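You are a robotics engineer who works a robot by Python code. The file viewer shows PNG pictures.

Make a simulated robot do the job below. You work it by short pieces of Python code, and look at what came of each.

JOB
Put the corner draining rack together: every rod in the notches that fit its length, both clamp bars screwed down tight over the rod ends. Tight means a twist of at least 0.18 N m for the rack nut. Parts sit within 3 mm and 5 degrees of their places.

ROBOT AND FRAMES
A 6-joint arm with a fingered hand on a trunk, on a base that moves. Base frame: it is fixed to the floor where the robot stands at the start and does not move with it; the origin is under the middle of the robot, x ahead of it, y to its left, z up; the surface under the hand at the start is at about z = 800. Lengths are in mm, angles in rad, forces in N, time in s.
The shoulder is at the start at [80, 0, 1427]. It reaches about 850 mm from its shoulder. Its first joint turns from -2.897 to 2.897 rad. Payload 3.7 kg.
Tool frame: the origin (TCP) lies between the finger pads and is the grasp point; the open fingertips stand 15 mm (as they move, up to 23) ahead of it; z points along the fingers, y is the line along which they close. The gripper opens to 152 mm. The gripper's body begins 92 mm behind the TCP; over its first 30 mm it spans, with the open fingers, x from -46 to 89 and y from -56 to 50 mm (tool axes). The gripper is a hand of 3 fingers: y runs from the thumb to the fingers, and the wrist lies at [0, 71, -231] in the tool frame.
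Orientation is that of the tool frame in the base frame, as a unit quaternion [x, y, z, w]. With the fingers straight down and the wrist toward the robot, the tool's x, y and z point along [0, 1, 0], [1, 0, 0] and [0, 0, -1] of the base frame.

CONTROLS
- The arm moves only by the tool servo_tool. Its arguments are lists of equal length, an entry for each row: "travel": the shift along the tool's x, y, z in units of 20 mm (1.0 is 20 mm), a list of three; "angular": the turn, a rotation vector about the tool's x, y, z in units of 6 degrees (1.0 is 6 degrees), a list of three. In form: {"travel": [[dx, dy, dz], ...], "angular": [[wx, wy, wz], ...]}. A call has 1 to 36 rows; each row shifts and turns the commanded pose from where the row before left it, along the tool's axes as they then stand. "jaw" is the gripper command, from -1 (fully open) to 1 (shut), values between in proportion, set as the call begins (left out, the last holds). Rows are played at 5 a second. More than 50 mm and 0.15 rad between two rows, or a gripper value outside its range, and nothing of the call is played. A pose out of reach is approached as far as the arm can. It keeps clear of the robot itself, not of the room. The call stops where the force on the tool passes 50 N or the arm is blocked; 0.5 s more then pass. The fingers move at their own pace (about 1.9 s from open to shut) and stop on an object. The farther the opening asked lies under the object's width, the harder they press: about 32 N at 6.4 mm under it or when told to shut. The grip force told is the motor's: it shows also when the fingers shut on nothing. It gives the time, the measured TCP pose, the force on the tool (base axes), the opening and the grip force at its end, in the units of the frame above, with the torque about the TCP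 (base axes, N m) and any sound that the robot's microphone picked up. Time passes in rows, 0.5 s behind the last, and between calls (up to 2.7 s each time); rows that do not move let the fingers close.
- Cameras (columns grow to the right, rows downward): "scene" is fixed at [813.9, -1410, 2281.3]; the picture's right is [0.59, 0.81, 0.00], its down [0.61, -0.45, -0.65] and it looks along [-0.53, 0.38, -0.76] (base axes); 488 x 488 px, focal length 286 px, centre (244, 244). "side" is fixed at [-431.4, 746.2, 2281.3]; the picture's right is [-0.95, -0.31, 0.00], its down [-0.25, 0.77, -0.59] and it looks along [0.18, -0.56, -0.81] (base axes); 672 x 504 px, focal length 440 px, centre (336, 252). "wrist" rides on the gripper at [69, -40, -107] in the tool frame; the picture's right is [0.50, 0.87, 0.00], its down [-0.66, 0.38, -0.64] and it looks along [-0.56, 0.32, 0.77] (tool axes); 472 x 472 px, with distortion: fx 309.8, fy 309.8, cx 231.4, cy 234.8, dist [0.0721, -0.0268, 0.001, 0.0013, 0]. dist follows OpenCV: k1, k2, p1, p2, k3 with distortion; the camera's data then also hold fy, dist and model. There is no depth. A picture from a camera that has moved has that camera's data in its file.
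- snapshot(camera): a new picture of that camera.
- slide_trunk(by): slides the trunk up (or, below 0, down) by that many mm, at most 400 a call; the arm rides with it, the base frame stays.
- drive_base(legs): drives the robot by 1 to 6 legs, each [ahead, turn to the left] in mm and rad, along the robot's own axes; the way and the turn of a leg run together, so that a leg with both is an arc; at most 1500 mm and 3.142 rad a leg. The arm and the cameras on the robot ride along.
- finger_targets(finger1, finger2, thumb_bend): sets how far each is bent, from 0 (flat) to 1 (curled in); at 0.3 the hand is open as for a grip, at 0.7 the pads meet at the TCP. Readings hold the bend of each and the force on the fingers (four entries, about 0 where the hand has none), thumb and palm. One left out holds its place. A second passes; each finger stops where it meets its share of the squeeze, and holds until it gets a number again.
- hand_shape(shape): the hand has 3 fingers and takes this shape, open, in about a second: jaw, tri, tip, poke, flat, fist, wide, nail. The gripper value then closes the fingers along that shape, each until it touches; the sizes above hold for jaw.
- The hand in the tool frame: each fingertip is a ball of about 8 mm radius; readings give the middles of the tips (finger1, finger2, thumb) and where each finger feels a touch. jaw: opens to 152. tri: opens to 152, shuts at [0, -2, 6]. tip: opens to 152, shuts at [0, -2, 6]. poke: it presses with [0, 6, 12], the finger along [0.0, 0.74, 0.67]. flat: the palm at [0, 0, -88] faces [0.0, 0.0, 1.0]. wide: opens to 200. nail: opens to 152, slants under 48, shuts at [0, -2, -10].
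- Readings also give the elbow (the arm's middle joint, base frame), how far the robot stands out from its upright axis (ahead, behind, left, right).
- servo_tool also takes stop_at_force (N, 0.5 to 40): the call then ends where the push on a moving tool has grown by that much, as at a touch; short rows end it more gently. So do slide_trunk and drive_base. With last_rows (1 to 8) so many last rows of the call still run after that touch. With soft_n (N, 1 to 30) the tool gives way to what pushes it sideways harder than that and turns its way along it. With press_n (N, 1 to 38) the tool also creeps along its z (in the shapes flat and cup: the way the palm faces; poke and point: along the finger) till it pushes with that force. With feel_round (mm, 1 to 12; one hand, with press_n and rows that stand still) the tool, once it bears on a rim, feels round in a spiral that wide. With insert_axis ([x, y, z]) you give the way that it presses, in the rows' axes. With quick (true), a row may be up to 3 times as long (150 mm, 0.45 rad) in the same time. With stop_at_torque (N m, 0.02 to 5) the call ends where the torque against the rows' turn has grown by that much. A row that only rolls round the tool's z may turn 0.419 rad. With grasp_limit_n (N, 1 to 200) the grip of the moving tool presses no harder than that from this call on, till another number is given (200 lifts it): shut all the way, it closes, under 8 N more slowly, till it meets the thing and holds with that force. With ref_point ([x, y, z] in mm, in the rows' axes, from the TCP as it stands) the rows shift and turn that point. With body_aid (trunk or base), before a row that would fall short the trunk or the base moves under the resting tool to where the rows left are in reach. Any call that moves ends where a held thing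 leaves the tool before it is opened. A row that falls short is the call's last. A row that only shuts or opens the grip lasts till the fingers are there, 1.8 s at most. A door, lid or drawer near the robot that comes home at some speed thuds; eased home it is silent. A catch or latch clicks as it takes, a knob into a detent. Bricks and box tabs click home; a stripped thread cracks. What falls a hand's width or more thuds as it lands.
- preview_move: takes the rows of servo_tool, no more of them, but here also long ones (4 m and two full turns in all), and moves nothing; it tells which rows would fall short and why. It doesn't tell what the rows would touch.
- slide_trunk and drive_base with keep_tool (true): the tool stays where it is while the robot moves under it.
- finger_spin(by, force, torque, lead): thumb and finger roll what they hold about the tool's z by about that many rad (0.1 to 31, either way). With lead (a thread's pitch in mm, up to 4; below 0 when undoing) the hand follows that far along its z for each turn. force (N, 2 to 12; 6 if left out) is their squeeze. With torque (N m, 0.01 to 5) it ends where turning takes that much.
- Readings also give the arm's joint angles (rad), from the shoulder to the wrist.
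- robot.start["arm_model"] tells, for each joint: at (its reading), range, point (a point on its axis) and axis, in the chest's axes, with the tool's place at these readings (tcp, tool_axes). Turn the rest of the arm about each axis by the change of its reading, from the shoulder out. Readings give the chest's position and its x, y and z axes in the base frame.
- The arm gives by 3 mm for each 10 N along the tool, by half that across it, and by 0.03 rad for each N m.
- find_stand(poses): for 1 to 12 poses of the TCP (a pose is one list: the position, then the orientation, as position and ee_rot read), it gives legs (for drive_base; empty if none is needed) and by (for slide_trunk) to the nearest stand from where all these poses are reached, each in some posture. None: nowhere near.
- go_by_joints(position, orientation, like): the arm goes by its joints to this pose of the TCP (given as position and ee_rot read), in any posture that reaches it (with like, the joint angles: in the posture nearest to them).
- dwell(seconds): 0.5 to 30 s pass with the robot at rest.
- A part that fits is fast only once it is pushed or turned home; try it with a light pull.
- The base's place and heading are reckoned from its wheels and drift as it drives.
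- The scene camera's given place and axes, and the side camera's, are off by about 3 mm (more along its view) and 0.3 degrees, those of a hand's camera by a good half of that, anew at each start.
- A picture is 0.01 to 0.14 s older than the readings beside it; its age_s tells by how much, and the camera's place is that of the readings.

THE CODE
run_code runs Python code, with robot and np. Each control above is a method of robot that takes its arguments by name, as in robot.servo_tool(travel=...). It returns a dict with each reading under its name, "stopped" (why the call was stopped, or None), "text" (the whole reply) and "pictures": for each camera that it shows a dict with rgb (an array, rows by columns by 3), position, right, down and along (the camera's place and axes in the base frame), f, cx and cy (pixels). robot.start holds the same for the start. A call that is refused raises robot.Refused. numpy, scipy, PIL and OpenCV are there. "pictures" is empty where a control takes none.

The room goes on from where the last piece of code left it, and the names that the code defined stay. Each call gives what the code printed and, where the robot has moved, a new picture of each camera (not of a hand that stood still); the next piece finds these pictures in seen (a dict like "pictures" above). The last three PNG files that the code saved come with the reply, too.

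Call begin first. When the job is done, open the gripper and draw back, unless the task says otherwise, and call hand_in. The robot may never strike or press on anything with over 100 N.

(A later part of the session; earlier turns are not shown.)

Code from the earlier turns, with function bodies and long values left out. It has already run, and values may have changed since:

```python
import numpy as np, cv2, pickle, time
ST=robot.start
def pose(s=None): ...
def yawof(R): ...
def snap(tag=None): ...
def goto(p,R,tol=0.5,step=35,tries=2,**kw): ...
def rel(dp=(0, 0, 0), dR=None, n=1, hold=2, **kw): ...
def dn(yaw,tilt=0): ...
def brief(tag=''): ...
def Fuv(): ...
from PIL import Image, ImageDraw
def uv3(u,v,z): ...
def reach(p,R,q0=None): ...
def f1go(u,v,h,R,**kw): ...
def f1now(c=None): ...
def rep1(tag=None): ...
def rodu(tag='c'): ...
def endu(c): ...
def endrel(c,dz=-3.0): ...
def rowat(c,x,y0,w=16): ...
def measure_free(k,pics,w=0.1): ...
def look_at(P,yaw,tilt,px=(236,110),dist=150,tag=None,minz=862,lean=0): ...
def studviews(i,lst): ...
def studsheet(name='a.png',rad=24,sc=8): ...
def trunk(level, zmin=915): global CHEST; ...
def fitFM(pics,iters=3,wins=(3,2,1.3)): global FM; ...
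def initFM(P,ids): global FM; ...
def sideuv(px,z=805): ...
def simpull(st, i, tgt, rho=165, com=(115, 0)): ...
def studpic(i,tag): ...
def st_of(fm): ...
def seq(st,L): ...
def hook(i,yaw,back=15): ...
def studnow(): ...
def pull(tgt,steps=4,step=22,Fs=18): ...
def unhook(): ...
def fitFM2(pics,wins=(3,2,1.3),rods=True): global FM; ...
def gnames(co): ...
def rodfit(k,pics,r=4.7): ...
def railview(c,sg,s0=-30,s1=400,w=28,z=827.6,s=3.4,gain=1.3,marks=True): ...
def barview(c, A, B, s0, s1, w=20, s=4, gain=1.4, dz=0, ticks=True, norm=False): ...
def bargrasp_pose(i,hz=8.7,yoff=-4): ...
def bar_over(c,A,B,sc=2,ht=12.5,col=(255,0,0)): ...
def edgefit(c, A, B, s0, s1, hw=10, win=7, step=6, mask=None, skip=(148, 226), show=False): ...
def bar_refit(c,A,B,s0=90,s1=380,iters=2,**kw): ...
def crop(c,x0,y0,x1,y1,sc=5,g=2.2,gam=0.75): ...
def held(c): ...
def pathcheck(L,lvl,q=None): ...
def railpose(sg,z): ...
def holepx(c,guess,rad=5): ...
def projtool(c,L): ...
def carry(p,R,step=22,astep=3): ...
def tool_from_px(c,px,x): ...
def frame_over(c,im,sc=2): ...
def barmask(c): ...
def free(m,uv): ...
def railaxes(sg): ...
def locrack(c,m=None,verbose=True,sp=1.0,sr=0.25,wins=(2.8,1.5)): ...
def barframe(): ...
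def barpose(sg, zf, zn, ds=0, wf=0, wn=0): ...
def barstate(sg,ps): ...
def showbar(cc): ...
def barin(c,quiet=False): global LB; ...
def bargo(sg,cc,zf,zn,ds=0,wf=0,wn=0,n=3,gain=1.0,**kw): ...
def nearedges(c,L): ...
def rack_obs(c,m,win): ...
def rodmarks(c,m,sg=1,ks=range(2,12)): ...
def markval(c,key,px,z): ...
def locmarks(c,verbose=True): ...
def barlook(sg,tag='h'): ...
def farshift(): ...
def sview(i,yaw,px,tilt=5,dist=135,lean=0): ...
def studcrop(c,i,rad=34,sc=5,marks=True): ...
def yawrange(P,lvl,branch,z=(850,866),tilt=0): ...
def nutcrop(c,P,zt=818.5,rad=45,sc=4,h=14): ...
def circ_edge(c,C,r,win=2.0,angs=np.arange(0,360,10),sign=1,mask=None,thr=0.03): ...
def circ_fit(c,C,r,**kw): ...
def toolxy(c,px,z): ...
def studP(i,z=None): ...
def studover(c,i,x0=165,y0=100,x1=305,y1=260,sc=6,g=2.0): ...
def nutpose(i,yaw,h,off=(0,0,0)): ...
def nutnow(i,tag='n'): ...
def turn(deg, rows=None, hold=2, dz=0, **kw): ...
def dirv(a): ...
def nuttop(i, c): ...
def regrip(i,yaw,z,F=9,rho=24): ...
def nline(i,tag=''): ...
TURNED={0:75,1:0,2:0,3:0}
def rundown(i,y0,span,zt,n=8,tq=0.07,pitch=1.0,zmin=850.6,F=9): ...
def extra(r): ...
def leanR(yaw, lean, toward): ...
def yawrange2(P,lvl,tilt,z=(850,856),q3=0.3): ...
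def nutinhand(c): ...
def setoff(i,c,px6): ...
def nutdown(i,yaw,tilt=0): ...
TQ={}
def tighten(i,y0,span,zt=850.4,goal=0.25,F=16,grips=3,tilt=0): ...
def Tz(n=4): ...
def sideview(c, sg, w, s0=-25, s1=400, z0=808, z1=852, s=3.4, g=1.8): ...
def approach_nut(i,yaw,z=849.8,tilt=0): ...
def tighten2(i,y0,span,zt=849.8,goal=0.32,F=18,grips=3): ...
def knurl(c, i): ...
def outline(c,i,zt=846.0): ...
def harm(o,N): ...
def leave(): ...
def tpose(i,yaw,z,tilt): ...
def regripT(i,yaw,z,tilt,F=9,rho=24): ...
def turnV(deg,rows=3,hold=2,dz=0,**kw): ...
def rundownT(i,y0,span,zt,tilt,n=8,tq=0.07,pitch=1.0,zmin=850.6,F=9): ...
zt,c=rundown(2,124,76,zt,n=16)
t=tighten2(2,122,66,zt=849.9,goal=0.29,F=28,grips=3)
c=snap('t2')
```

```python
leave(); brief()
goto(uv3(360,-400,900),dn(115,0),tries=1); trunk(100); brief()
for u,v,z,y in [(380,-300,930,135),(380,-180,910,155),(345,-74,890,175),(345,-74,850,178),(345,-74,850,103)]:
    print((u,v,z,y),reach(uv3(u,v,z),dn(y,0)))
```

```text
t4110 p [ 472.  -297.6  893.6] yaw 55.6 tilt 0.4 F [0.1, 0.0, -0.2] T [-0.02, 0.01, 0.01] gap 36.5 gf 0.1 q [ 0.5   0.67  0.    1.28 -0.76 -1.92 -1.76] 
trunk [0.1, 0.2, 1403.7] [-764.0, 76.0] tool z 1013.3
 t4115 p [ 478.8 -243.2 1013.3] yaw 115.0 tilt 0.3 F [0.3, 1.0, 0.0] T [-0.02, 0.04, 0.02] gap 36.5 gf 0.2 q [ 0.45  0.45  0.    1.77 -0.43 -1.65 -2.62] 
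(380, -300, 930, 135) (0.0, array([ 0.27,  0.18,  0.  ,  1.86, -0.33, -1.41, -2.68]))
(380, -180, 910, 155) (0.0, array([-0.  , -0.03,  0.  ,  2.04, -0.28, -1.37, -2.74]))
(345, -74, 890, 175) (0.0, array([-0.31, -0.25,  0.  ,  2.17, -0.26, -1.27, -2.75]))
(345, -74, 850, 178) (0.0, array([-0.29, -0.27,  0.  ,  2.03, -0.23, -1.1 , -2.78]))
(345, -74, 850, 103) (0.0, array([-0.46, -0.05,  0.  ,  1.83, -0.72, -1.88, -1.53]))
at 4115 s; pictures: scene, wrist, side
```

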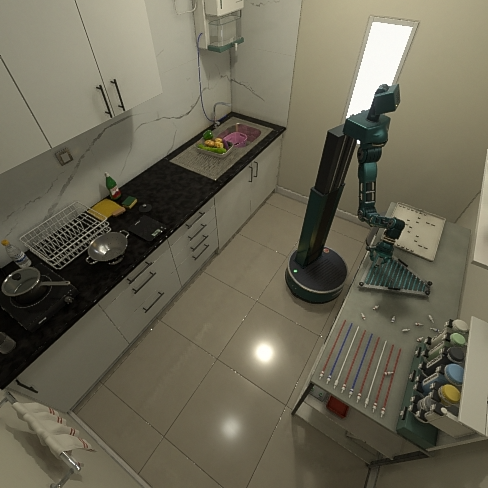

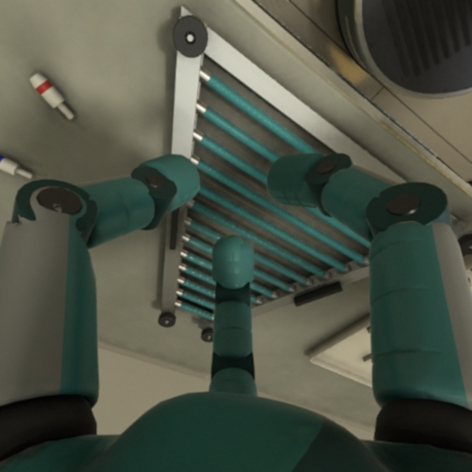

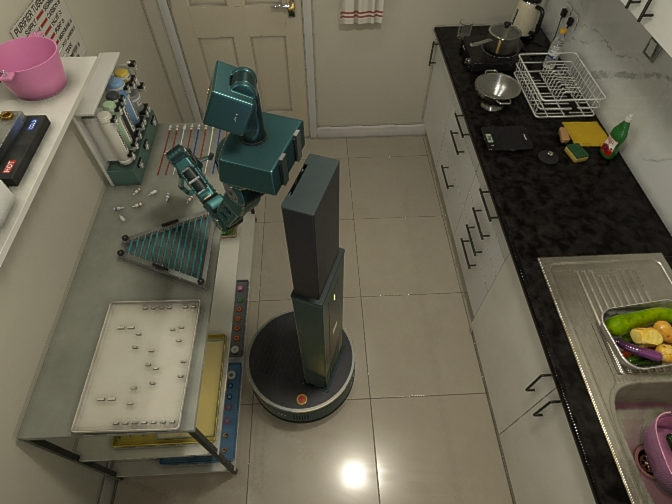

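```python
goto(uv3(380,-300,935),dn(135,0),tries=1); goto(uv3(375,-180,915),dn(155,0),tries=1); goto(uv3(345,-74,900),dn(175,0),tries=1); brief()
c=approach_nut(0,176,z=850); brief()
Image.fromarray(studover(c,0)).save('a.png')
```

```text
t4120 p [348.4  56.1 899.6] yaw 174.9 tilt 0.3 F [-0.4, -0.4, -0.6] T [0.03, 0.03, -0.02] gap 36.5 gf 0.1 q [-0.31 -0.24  0.    2.2  -0.26 -1.31 -2.76] 
nut top, side offset [845.35   0.13  12.71] tcp z 850.1
 t4128 p [346.8  56.5 849.8] yaw 175.9 tilt 0.4 F [0.2, 0.3, -0.2] T [0.01, 0.01, -0.01] gap 35.4 gf 0.0 q [-0.3  -0.27  0.    2.03 -0.26 -1.12 -2.73]
at 4128 s; pictures: scene, wrist, side, a.png
```

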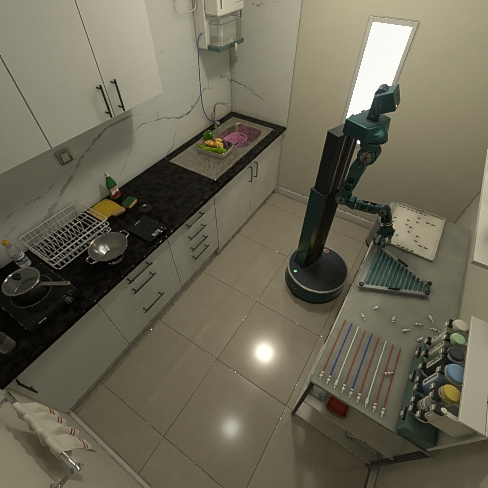

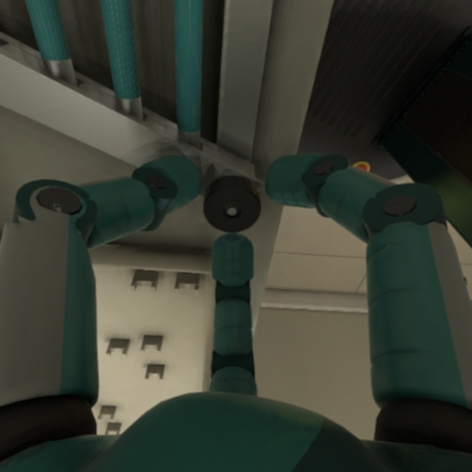

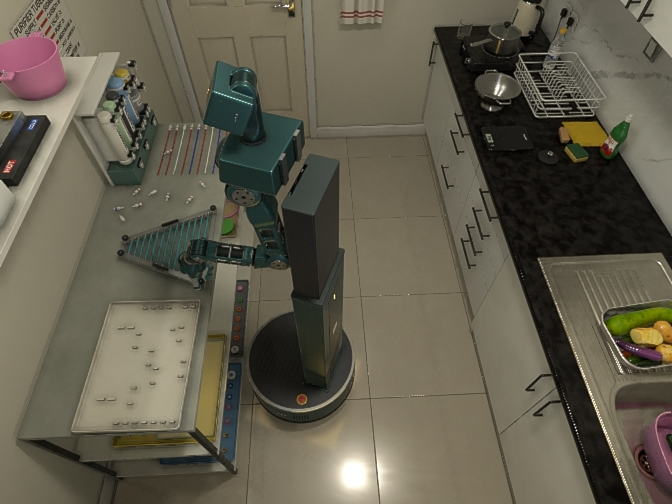

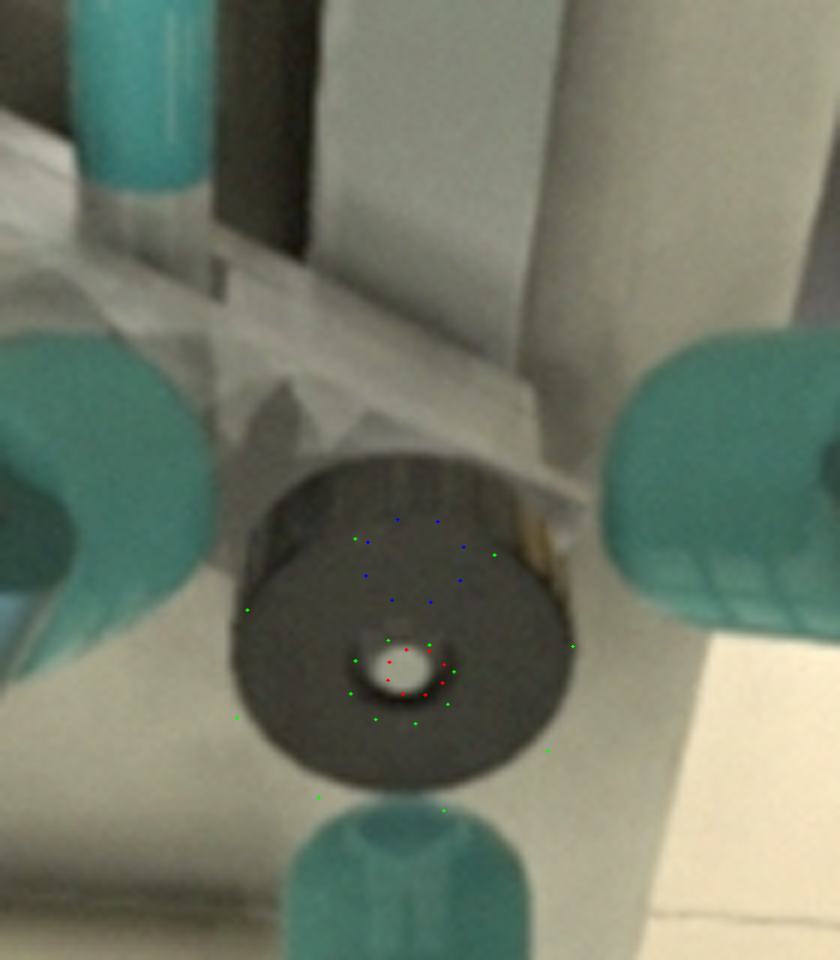

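```python
t=tighten2(0,176,66,zt=849.8,goal=0.29,F=28,grips=2); print(t)
c=snap('t0'); Image.fromarray(studover(c,0)).save('a.png')
```

```text
grip yaw 176 z 847.3 off [ 1.3 -1.9] F [ 2.3 -3.4 -0.4] Tz -0.02 ff [25.1, 26.2, 24.5] gap 21.2 
   1556° twist 0.080 F [-0.5  0.1 -0.4] ff [25.5, 24.0, 25.2]
   1562° twist 0.113 F [-1.5 -0.2 -2.7] ff [25.2, 24.6, 23.5]
   1567° twist 0.148 F [-1.2 -0.  -1.3] ff [25.4, 24.9, 24.3]
   1573° twist 0.143 F [-0.8  0.2 -0.3] ff [25.7, 25.1, 24.3]
   1579° twist 0.165 F [-0.5  0.6  0. ] ff [25.6, 25.2, 24.5]
   1585° twist 0.138 F [-1.6 -0.5 -0.5] ff [26.1, 25.2, 24.7]
   1590° twist 0.125 F [-0.9 -0.4 -0. ] ff [26.0, 25.3, 24.7]
   1596° twist 0.165 F [-1.  -0.  -0.5] ff [26.3, 25.4, 24.8]
   1601° twist 0.170 F [-1.2  0.  -1.2] ff [25.5, 25.3, 25.3]
   1606° twist 0.158 F [-0.9  0.1 -0. ] ff [25.7, 25.3, 25.5]
   1612° twist 0.158 F [-0.9  0.5 -0.9] ff [25.9, 25.4, 25.1]
   1616° twist 0.155 F [-1.  -0.2 -0.4] ff [25.9, 25.4, 25.4]
 grip yaw 176 z 847.7 off [0.8 0.1] F [ 0.4 -2.2  0.2] Tz -0.04 ff [24.6, 23.4, 26.0] gap 22.4 
   1621° twist 0.155 F [ 0.1 -0.6 -1.9] ff [24.5, 23.8, 24.0]
   1627° twist 0.138 F [-0.9 -0.2 -1.2] ff [25.1, 24.4, 24.3]
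   1633° twist 0.188 F [-1.3  0.3 -3.6] ff [25.2, 24.7, 24.0]
   1637° twist 0.217 F [-1.6 -0.  -1. ] ff [25.7, 25.0, 24.3]
   1640° twist 0.170 F [-0.9 -0.2 -1.7] ff [25.6, 24.8, 23.9]
   1645° twist 0.212 F [-1.3 -0.1 -1.4] ff [26.0, 25.1, 24.0]
   1648° twist 0.182 F [-1.3 -0.4 -1.4] ff [25.8, 24.7, 23.6]
   1653° twist 0.205 F [-0.8 -0.  -1.6] ff [25.8, 24.8, 23.9]
   1657° twist 0.200 F [-1.1  0.2 -1.1] ff [25.9, 24.6, 23.8]
   1660° twist 0.189 F [-0.9  0.1 -1.2] ff [25.7, 24.3, 23.4]
   1665° twist 0.227 F [-1.4  0.3 -3.2] ff [25.8, 24.4, 23.2]
   1667° twist 0.174 F [-1.2  0.1 -0.6] ff [25.8, 24.3, 23.6]
   1672° twist 0.222 F [-0.9  0.1 -1.2] ff [25.8, 24.4, 23.3]
   1675° twist 0.210 F [-2.1  2.4 -0.8] ff [26.1, 24.5, 22.5]
   1679° twist 0.201 F [-1.2  0.7 -0.8] ff [25.9, 24.3, 23.4]
   1682° twist 0.200 F [-1.6  0.4 -1.1] ff [26.0, 24.5, 24.7]
0.2
at 4273 s; pictures: scene, wrist, side, a.png
```

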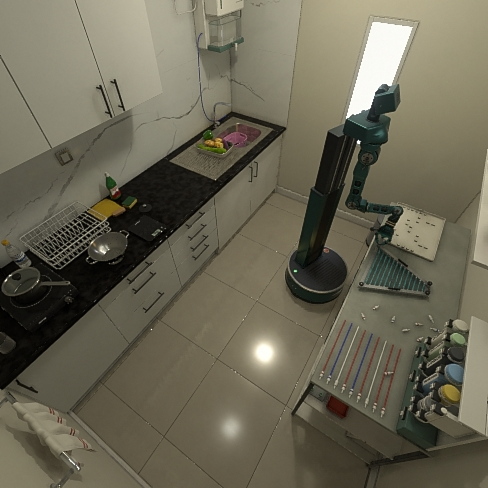

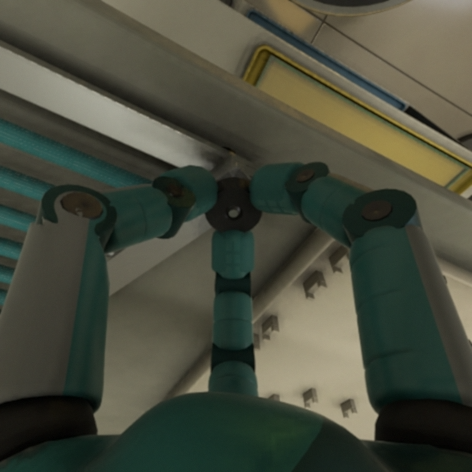

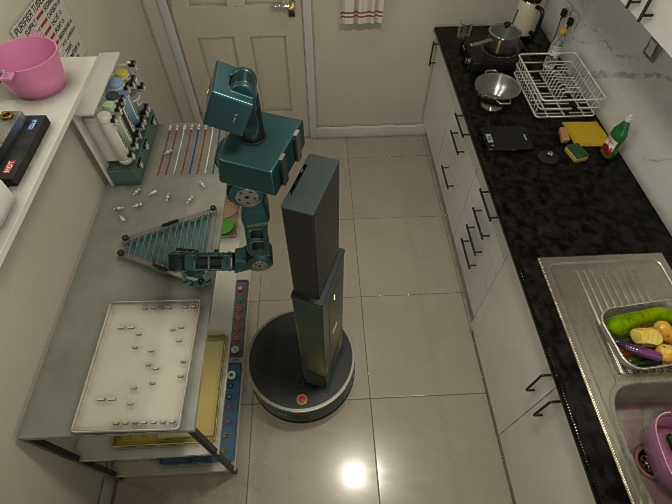

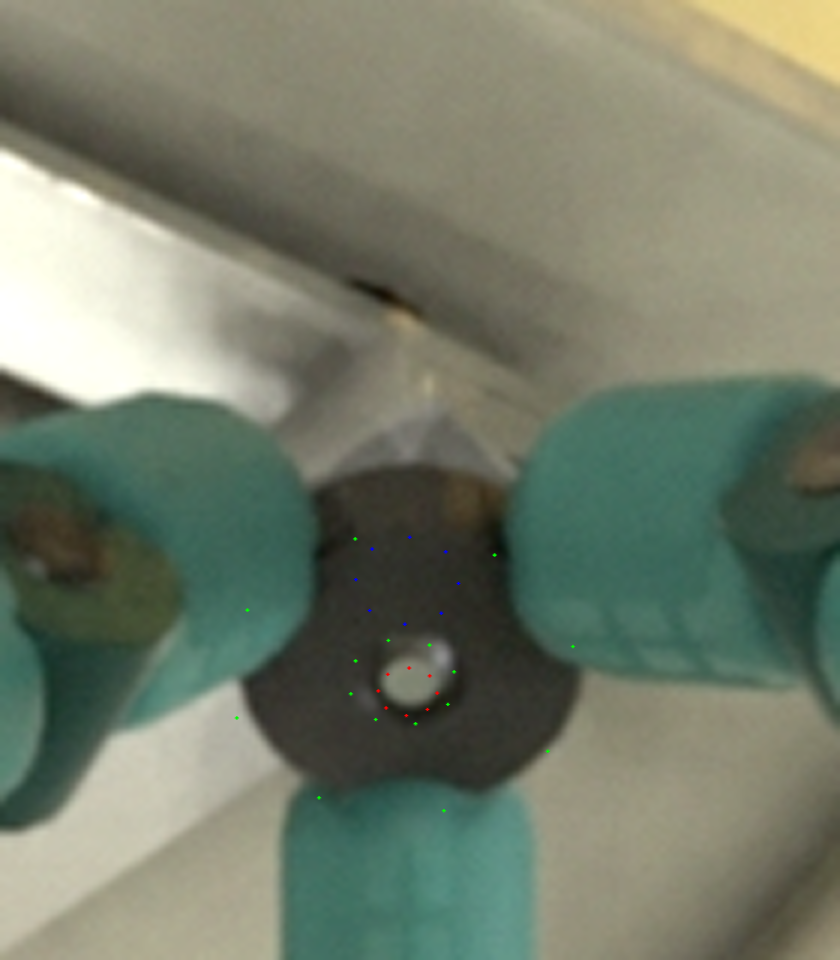

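```python
t=tighten2(0,176,66,zt=849.8,goal=0.30,F=28,grips=1); print(t)
c=snap('t0'); Image.fromarray(studover(c,0)).save('a.png')
```

```text
grip yaw 176 z 849.7 off [ 1.9 -1.1] F [ 2.6 -0.8 -0. ] Tz -0.06 ff [24.1, 24.7, 26.9] gap 20.0 
   1687° twist 0.188 F [ 0.  -0.7  0. ] ff [24.1, 26.8, 26.0]
   1692° twist 0.217 F [ 1.4  1.5 -0.2] ff [24.8, 26.8, 26.5]
   1696° twist 0.235 F [0.2 0.6 0.1] ff [26.5, 27.0, 25.8]
   1698° twist 0.209 F [-0.7 -0.6 -0.9] ff [26.3, 25.8, 24.4]
   1702° twist 0.217 F [-1.1 -0.2 -0.3] ff [26.6, 25.4, 24.6]
   1705° twist 0.234 F [-0.8 -0.9 -0.1] ff [26.2, 24.3, 24.6]
   1708° twist 0.236 F [-0.9 -0.1  0. ] ff [26.4, 24.0, 24.5]
   1712° twist 0.226 F [-1.3  0.1 -0.2] ff [26.3, 24.0, 24.2]
   1714° twist 0.249 F [-1.2 -0.3 -0.5] ff [26.0, 23.7, 24.5]
   1717° twist 0.245 F [-0.9  0.1  0. ] ff [26.0, 23.7, 24.5]
   1719° twist 0.255 F [-1.3 -0.5  0.1] ff [26.0, 23.3, 24.4]
   1721° twist 0.228 F [-1.4  0.3 -0.1] ff [25.8, 23.1, 24.1]
   1724° twist 0.242 F [-1.2 -0.3 -0.1] ff [25.9, 23.0, 24.2]
   1727° twist 0.245 F [-0.9 -0.1  0.2] ff [25.7, 22.9, 24.2]
   1730° twist 0.320 F [-1.1  0.  -0.1] ff [26.0, 23.4, 24.8]
0.32000000000000006
at 4366 s; pictures: scene, wrist, side, a.png
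```

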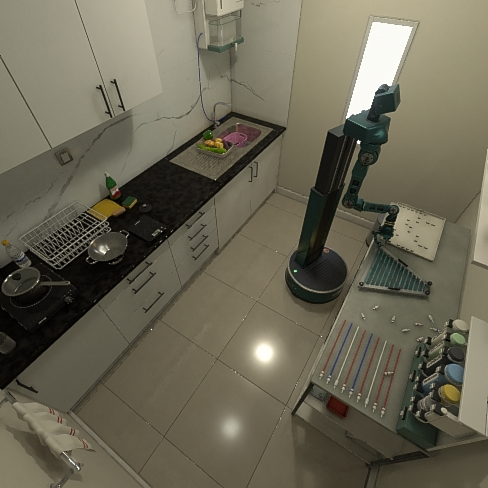

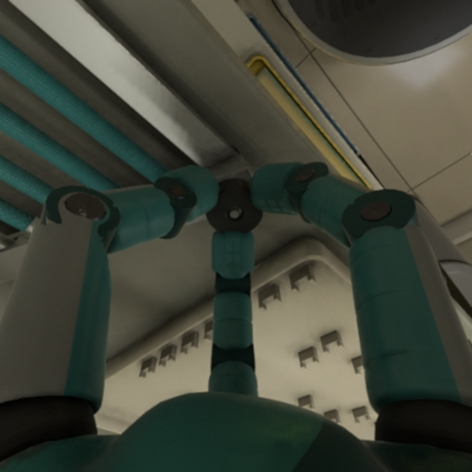

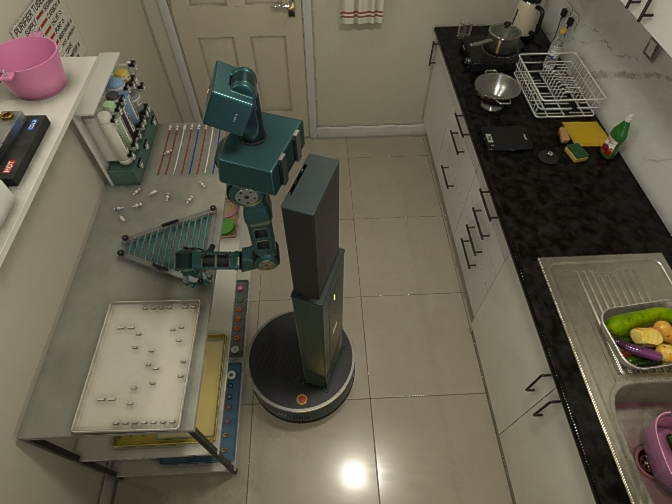

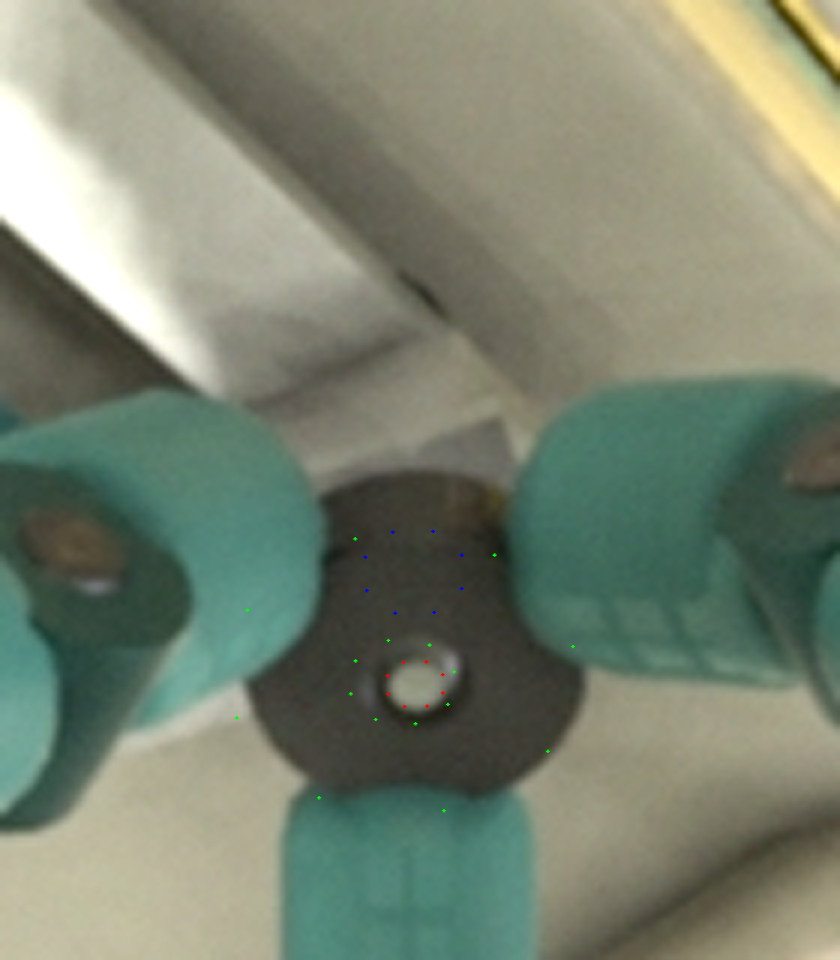

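```python
leave(); brief()
goto(uv3(360,-85,915),dn(150,0),tries=1); goto(uv3(480,-140,920),dn(160,0),tries=1); brief()
trunk(20); goto(uv3(560,-180,920),dn(157,0),tries=1); trunk(-70); brief()
goto(uv3(615,-205,920),dn(156,0),tries=1); trunk(-145); trunk(-220); brief()
```

```text
t4370 p [338.3  52.1 893.6] yaw 125.4 tilt 0.2 F [-0.3, 0.0, 0.2] T [-0.03, 0.02, 0.0] gap 35.8 gf 0.1 q [-0.47 -0.14  0.    2.09 -0.7  -1.77 -1.93] 
 t4373 p [497.6  41.4 920.4] yaw 159.6 tilt 0.3 F [0.6, 0.1, 0.0] T [0.05, -0.01, 0.0] gap 35.8 gf 0.0 q [-0.19  0.21  0.    1.78 -0.35 -1.37 -2.64] 
trunk [0.1, 0.4, 1324.2] [-684.0, 156.0] tool z 915.4
trunk [-0.4, -0.2, 1234.0] [-594.0, 246.0] tool z 914.7
 t4380 p [586.4  34.  914.7] yaw 157.6 tilt 0.3 F [0.4, -0.1, 0.1] T [0.01, 0.03, -0.01] gap 35.8 gf 0.0 q [-0.14  0.66  0.    1.69 -0.34 -1.72 -2.77] 
trunk [-0.9, 0.2, 1158.1] [-519.0, 321.0] tool z 915.7
trunk [-0.0, 0.7, 1081.9] [-444.0, 396.0] tool z 914.0
 t4386 p [649.5  28.5 914. ] yaw 155.8 tilt 0.3 F [0.3, -1.0, 0.4] T [0.02, -0.03, 0.02] gap 35.8 gf 0.1 q [-0.12  1.1   0.    1.39 -0.35 -1.84 -2.81]
at 4386 s; pictures: scene, wrist, side
```

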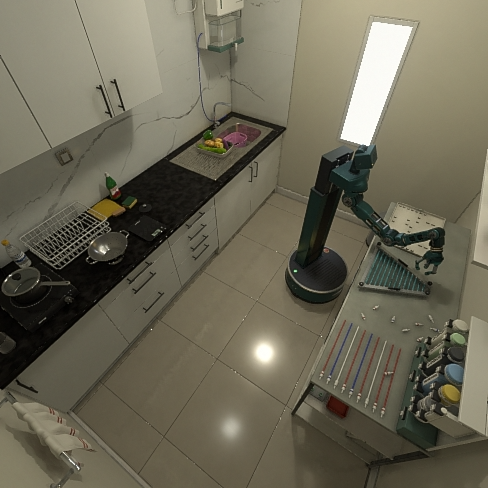

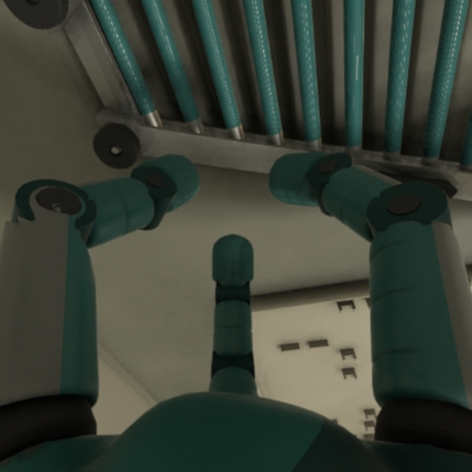

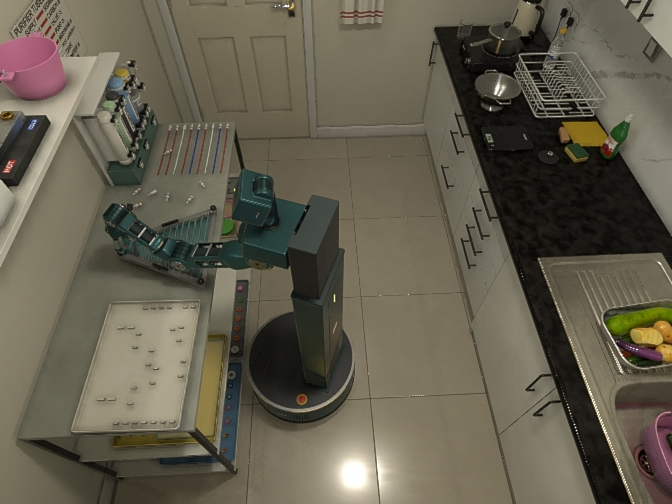

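```python
c=approach_nut(3,161,z=850.6,tilt=3); brief()
Image.fromarray(studover(c,3)).save('a.png')
def tightenT(i,y0,span,tilt,zt=850.3,goal=0.30,F=28,grips=3):
    for g in range(grips):
        regripT(i,y0,zt,tilt,F=F); t=max(Tz(2),TQ.get(('last',i),0)); nline(i,' grip'); used=0
        while used<span-1.5:
            st=min(float(np.clip((goal+0.01-t)/0.025,2,7)),span-used)
            ya=yawof(pose()[1]); r=turnV(st,rows=3,stop_at_torque=0.25 if used else 0.35); dy=ya-yawof(pose()[1]); TURNED[i]+=dy; used+=max(dy,0.5)
            F_=Fuv(); extra(r); t=Tz(3 if t<0.2 else 6); TQ[('last',i)]=t; print('   %.0f° twist %.3f'%(TURNED[i],t),'F',F_.round(1),'ff',ST['finger forces'][:2]+ST['finger forces'][4:5])
            if t>=goal: TQ[i]=t; return t
    return t
```

```text
nut top, side offset [846.6    0.36  12.6 ] tcp z 850.7
 t4395 p [745.6 -33.6 851.1] yaw 160.5 tilt 3.1 F [-0.5, -0.4, -0.2] T [-0.01, 0.02, 0.01] gap 35.7 gf 0.1 q [ 0.01  1.24  0.    0.74 -0.24 -1.26 -2.83]
at 4395 s; pictures: scene, wrist, side, a.png
```

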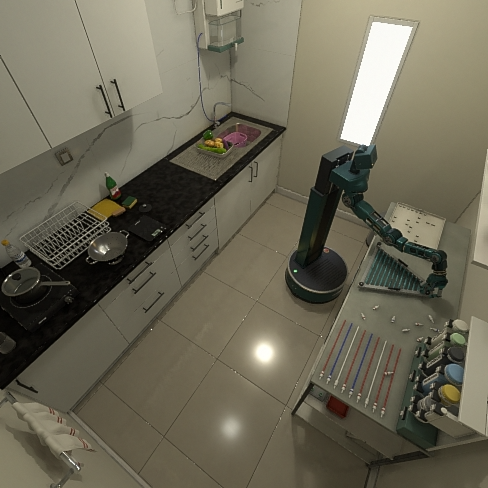

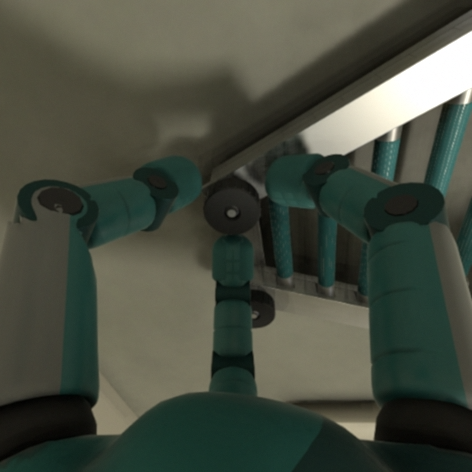

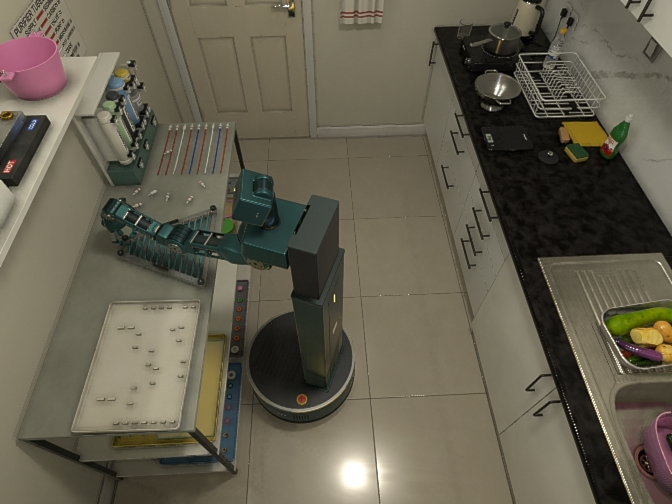

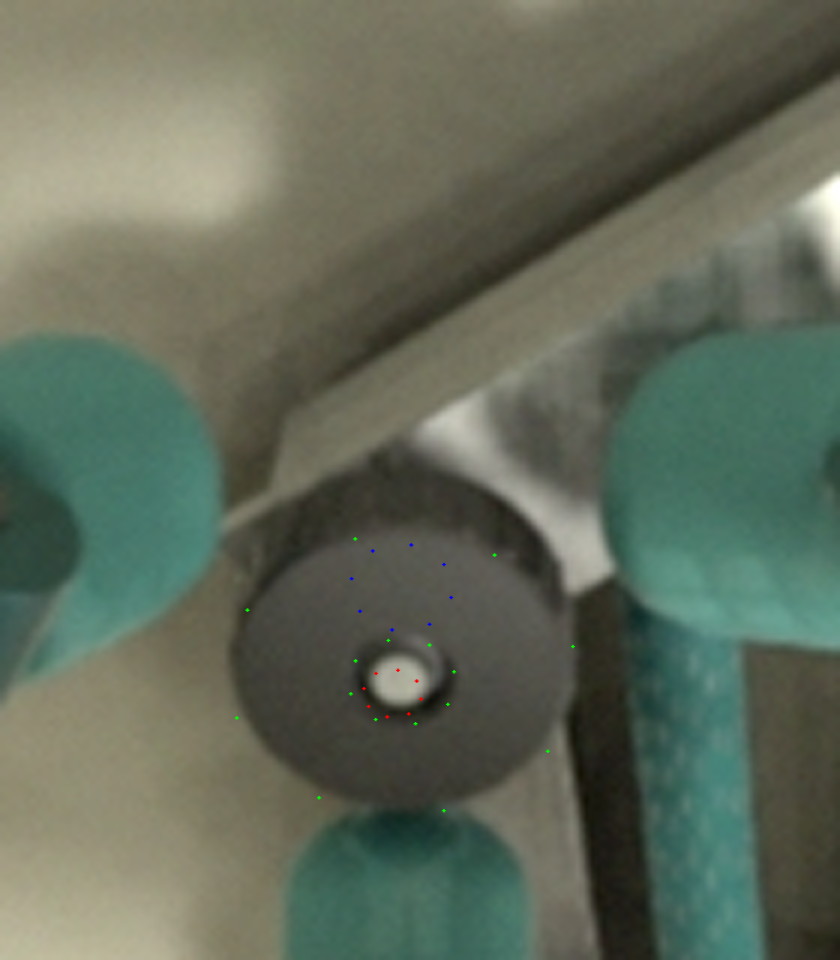

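```python
t=tightenT(3,161,23,3,zt=850.3,goal=0.30,F=28,grips=5); print(t)
c=snap('t3'); Image.fromarray(studover(c,3)).save('a.png')
```

```text
>> stopped in row 1: the held thing left the tool; the commanded pose is now the measured one
 grip yaw 161 z 850.1 off [ 0.7 -2.7] F [ 0.4 -2.1 -2.6] Tz 0.03 ff [25.3, 23.7, 26.3] gap 21.4 
   1521° twist 0.080 F [-0.2 -2.5  0.1] ff [25.3, 24.1, 26.5]
   1528° twist 0.080 F [-0.4 -2.1 -0.1] ff [25.6, 24.2, 26.6]
   1536° twist 0.090 F [-0.6 -2.5 -0. ] ff [25.6, 24.4, 26.4]
   1537° twist 0.113 F [-1.3 -2.  -0.2] ff [25.6, 24.1, 27.0]
 grip yaw 161 z 850.6 off [0.1 1.2] F [1.4 1.7 0. ] Tz 0.14 ff [26.0, 24.0, 28.3] gap 22.1 
   1545° twist 0.037 F [1.5 1.6 0.1] ff [23.9, 26.3, 25.7]
   1551° twist 0.107 F [ 2.9 -0.5 -0.2] ff [23.9, 25.3, 26.6]
   1558° twist 0.100 F [ 1.4 -2.1  0. ] ff [24.4, 24.1, 26.9]
   1560° twist 0.087 F [ 0.5 -2.3  0. ] ff [24.6, 24.1, 26.7]
 grip yaw 161 z 849.6 off [1.2 1. ] F [ 2.5 -0.8 -0. ] Tz 0.03 ff [23.8, 25.4, 26.9] gap 20.0 
   1567° twist 0.133 F [ 2.1 -1.1 -0.1] ff [24.2, 25.5, 27.2]
   1574° twist 0.157 F [ 0.7 -1.9 -0.3] ff [25.4, 25.8, 28.8]
   1580° twist 0.173 F [ 0.8 -1.7 -0.4] ff [25.5, 26.0, 28.7]
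   1583° twist 0.137 F [ 0.3 -2.1  0.4] ff [25.6, 26.0, 28.7]
 grip yaw 161 z 849.2 off [-1.   0.2] F [ 0.5 -2.3 -0.1] Tz 0.14 ff [25.0, 25.6, 27.3] gap 21.1 
   1590° twist 0.163 F [-2.9 -1.9 -0.5] ff [23.5, 29.0, 26.7]
   1595° twist 0.037 F [-0.6 -1.4 -0.4] ff [24.1, 25.4, 27.4]
   1603° twist 0.147 F [ 0.8 -1.5 -0.4] ff [24.9, 25.1, 26.9]
   1606° twist 0.157 F [ 0.6 -2.4 -0.1] ff [25.6, 24.6, 27.5]
 grip yaw 161 z 848.6 off [-0.1  0.8] F [ 0.   0.3 -0.2] Tz 0.06 ff [24.8, 24.7, 24.9] gap 22.8 
   1612° twist 0.163 F [-1.2  1.3  0.3] ff [25.2, 25.4, 24.5]
   1617° twist 0.160 F [ 0.3  1.8 -0.5] ff [23.9, 25.7, 24.9]
   1624° twist 0.173 F [ 1.2  1.5 -0. ] ff [24.3, 26.3, 26.1]
   1629° twist 0.170 F [ 2.3 -0.6  0.1] ff [24.5, 25.9, 27.6]
0.17
at 4493 s; pictures: scene, wrist, side, a.png
```

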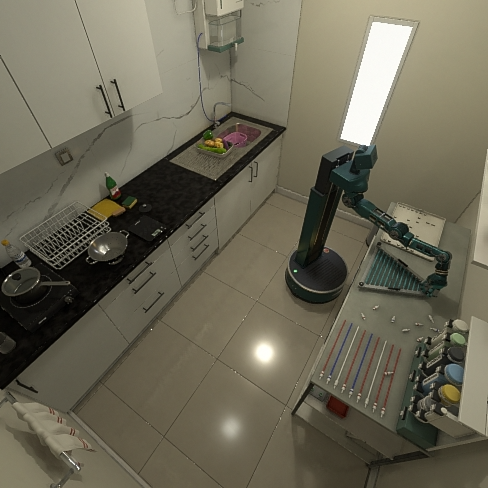

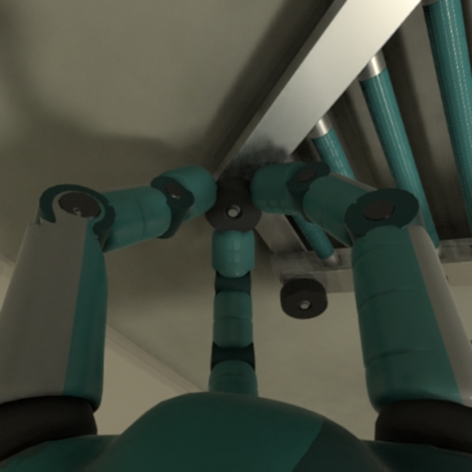

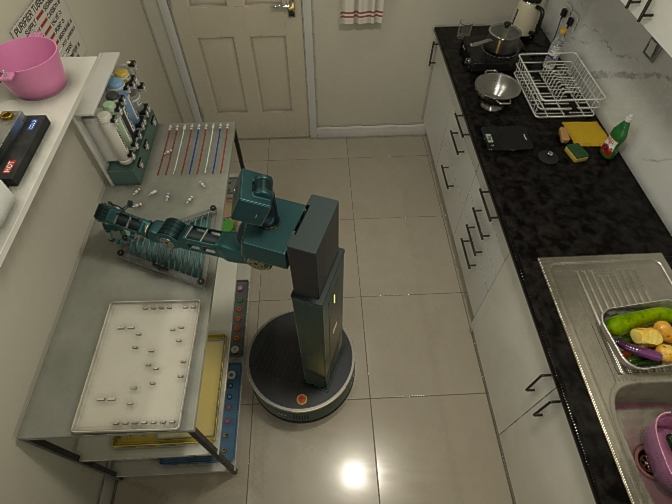

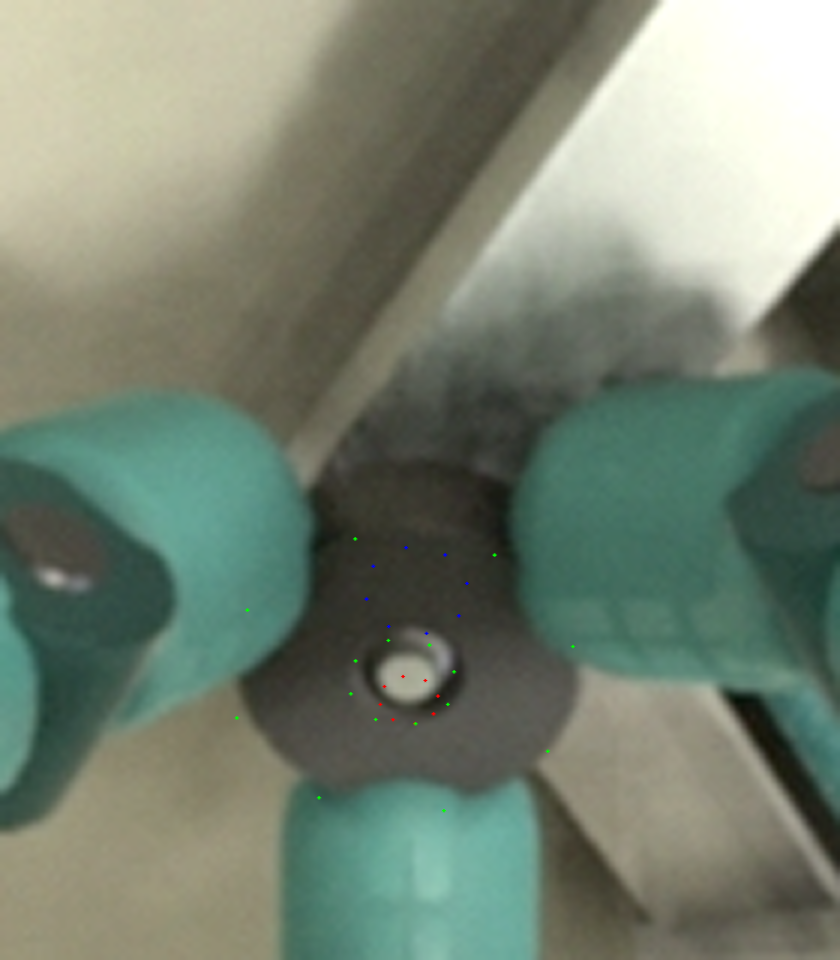

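```python
t=tightenT(3,161,23,3,zt=850.1,goal=0.30,F=28,grips=6); print(t)
c=snap('t3'); Image.fromarray(studover(c,3)).save('a.png')
```

```text
grip yaw 161 z 847.8 off [0.2 0.5] F [-1.1  1.2  0.1] Tz 0.13 ff [24.9, 24.1, 26.8] gap 23.7 
   1634° twist 0.083 F [1.  1.9 0.2] ff [25.9, 23.2, 28.8]
   1641° twist 0.070 F [ 0.2  1.1 -0. ] ff [24.5, 25.8, 24.9]
   1648° twist 0.143 F [-0.2 -0.7 -0. ] ff [25.0, 25.0, 25.2]
   1651° twist 0.163 F [ 1.6 -0.9 -0.1] ff [24.7, 26.1, 26.5]
 grip yaw 161 z 848.0 off [-1.7 -4. ] F [-2.3 -3.5  0.3] Tz -0.07 ff [22.8, 26.1, 25.5] gap 23.0 
   1657° twist 0.150 F [-4.2 -3.  -0.1] ff [23.1, 28.3, 24.7]
   1663° twist 0.177 F [-6.4 -2.4  0. ] ff [23.5, 30.1, 25.5]
   1669° twist 0.203 F [-6.8 -1.4 -0.1] ff [23.2, 30.4, 25.4]
   1672° twist 0.190 F [-7.2 -1.1  0. ] ff [22.1, 29.8, 25.5]
   1674° twist 0.160 F [-5.4 -1.3  0. ] ff [21.1, 30.0, 25.6]
 grip yaw 161 z 850.9 off [ 0.1 -0.6] F [ 0.2 -1.9 -0.1] Tz -0.14 ff [26.2, 25.3, 25.9] gap 22.7 
   1680° twist 0.127 F [ 1.  -2.4  0.2] ff [25.3, 24.2, 26.6]
   1686° twist 0.213 F [ 0.1 -2.  -0.4] ff [26.1, 24.8, 26.7]
   1690° twist 0.160 F [ 1.2 -2.  -0.2] ff [26.2, 24.9, 27.4]
   1696° twist 0.200 F [ 0.3 -2.  -0.1] ff [26.2, 24.8, 27.5]
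 grip yaw 161 z 850.1 off [-0.5  0.3] F [-2.4  0.4 -1.5] Tz 0.10 ff [23.6, 25.9, 23.9] gap 23.1 
   1700° twist 0.168 F [-4.2  0.7 -0.4] ff [22.7, 28.4, 23.6]
   1706° twist 0.217 F [-5.6  0.7  0. ] ff [22.3, 30.7, 24.2]
   1709° twist 0.190 F [-6.8  1.9 -0. ] ff [22.1, 31.5, 24.1]
   1714° twist 0.193 F [-6.4  3.3 -0.2] ff [20.9, 30.4, 26.6]
   1718° twist 0.127 F [-5.   2.8 -0.4] ff [22.7, 26.6, 26.9]
 grip yaw 161 z 849.4 off [ 0.4 -0.6] F [-1.4  0.9 -0.9] Tz -0.06 ff [18.2, 18.8, 16.9] gap 23.7 
   1725° twist 0.227 F [-2.   0.9 -2.3] ff [24.5, 25.3, 23.8]
   1728° twist 0.195 F [-0.4  0.8 -2.2] ff [24.7, 25.7, 24.6]
   1733° twist 0.253 F [-1.9  0.9 -2. ] ff [25.6, 24.6, 24.0]
   1735° twist 0.205 F [-2.2  1.  -0. ] ff [25.6, 24.3, 23.7]
   1739° twist 0.215 F [-2.5  1.  -0.6] ff [26.2, 24.2, 23.8]
   1741° twist 0.185 F [-1.4 -1.2 -0.4] ff [25.5, 23.1, 24.9]
 grip yaw 161 z 847.6 off [ 0.3 -1.8] F [-1.5 -2.  -0.7] Tz 0.18 ff [25.0, 25.5, 26.2] gap 22.0 
   1746° twist 0.190 F [-2.6 -2.3 -1.4] ff [22.8, 29.8, 26.5]
   1751° twist 0.117 F [ 0.5 -5.3 -1. ] ff [27.4, 28.1, 23.3]
   1758° twist 0.093 F [-0.1 -3.4 -0.9] ff [26.1, 24.7, 25.4]
   1764° twist 0.203 F [ 0.4 -2.4 -0.8] ff [26.3, 24.5, 27.1]
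0.20333333333333337
at 4643 s; pictures: scene, wrist, side, a.png
```

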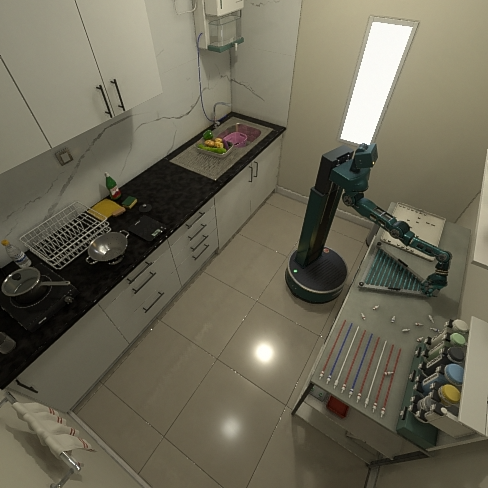

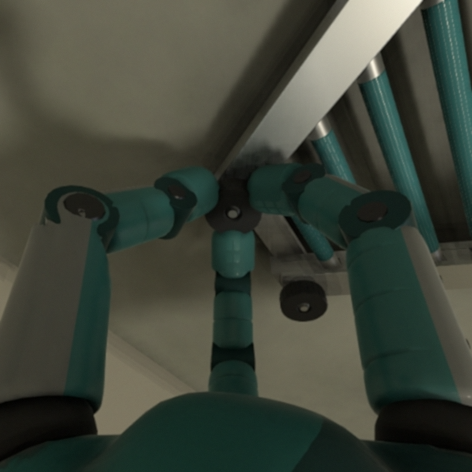

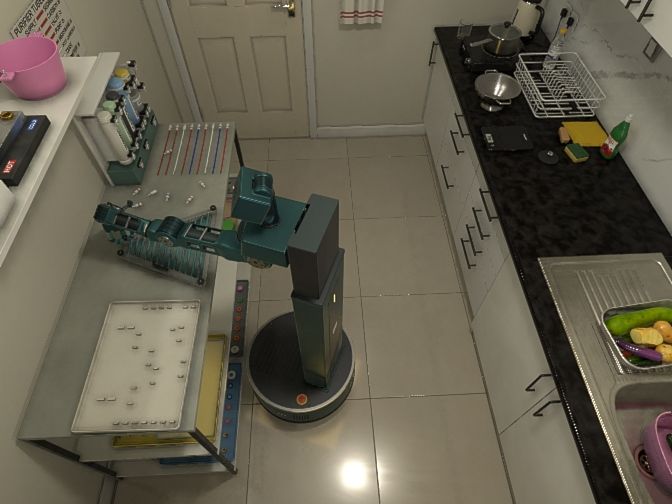

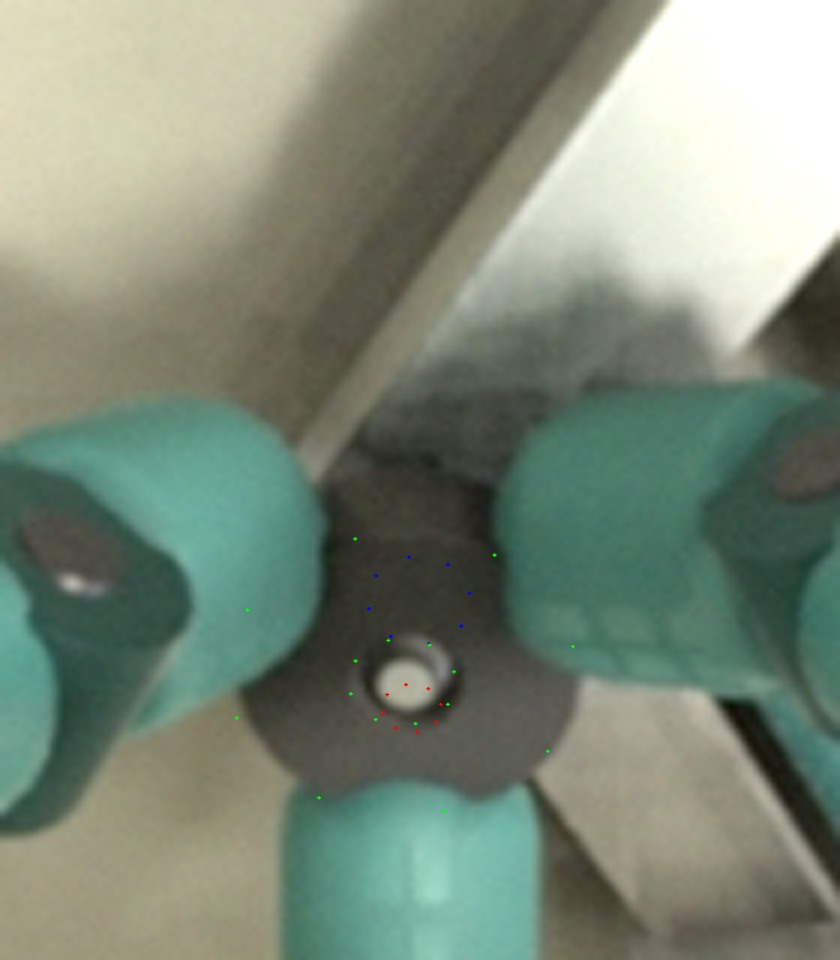

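```python
def tightenT(i,y0,span,tilt,zt=850.3,goal=0.30,F=28,grips=3,smax=5):
    for g in range(grips):
        regripT(i,y0,zt,tilt,F=F); t=max(Tz(2),TQ.get(('last',i),0)); nline(i,' grip'); used=0
        while used<span-1.5:
            f=np.array(ST['mean force'])*[1,1,0]
            if np.linalg.norm(f)>2.5: rel(f*0.12,n=1,hold=2)
            st=min(float(np.clip((goal+0.01-t)/0.025,3,smax)),span-used)
            ya=yawof(pose()[1]); r=turnV(st,rows=3,stop_at_torque=0.25 if used else 0.35); dy=ya-yawof(pose()[1]); TURNED[i]+=dy; used+=max(dy,0.5)
            F_=Fuv(); extra(r); t=Tz(3 if t<0.2 else 6); TQ[('last',i)]=t; print('   %.0f° twist %.3f'%(TURNED[i],t),'F',F_.round(1),'ff',ST['finger forces'][:2]+ST['finger forces'][4:5])
            if t>=goal: TQ[i]=t; return t
    return t
t=tightenT(3,161,26,4,zt=850.4,goal=0.30,F=30,grips=3); print(t)
c=snap('t3'); Image.fromarray(studover(c,3)).save('a.png')
```

```text
grip yaw 161 z 847.2 off [-1.  -0.1] F [-1.4  0.4 -0.1] Tz 0.08 ff [26.4, 27.2, 27.1] gap 19.8 
   1768° twist 0.223 F [-2.2  0.4 -0.3] ff [26.7, 27.7, 28.3]
   1771° twist 0.240 F [-2.4  0.7 -0.1] ff [27.4, 28.4, 29.4]
   1774° twist 0.232 F [-1.9  0.6  0.2] ff [27.3, 28.3, 28.4]
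   1777° twist 0.253 F [-2.6  1.4 -0.4] ff [27.7, 28.8, 27.8]
   1780° twist 0.213 F [-2.4  0.8  0.1] ff [26.7, 28.7, 27.3]
   1784° twist 0.258 F [-2.8  0.8 -0. ] ff [28.0, 29.0, 26.7]
   1787° twist 0.260 F [-2.6  1.  -0.1] ff [27.5, 29.2, 27.1]
   1789° twist 0.232 F [-2.8  0.5  0.2] ff [26.9, 29.6, 26.6]
 grip yaw 161 z 849.5 off [-0.3 -0.8] F [-2.1 -2.2 -0.1] Tz 0.05 ff [23.2, 28.0, 26.2] gap 23.0 
   1793° twist 0.138 F [-0.4 -2.6  0.3] ff [25.5, 29.4, 26.4]
   1798° twist 0.060 F [ 0.7 -1.8  0. ] ff [26.9, 27.7, 25.9]
   1802° twist 0.160 F [-0.7  0.5  0.1] ff [27.9, 27.6, 26.4]
   1807° twist 0.233 F [ 0.8 -1.1  0.1] ff [26.7, 26.7, 28.0]
   1810° twist 0.315 F [-1.7 -0.3  0.1] ff [28.9, 26.5, 26.3]
0.315
at 4718 s; pictures: scene, wrist, side, a.png
```

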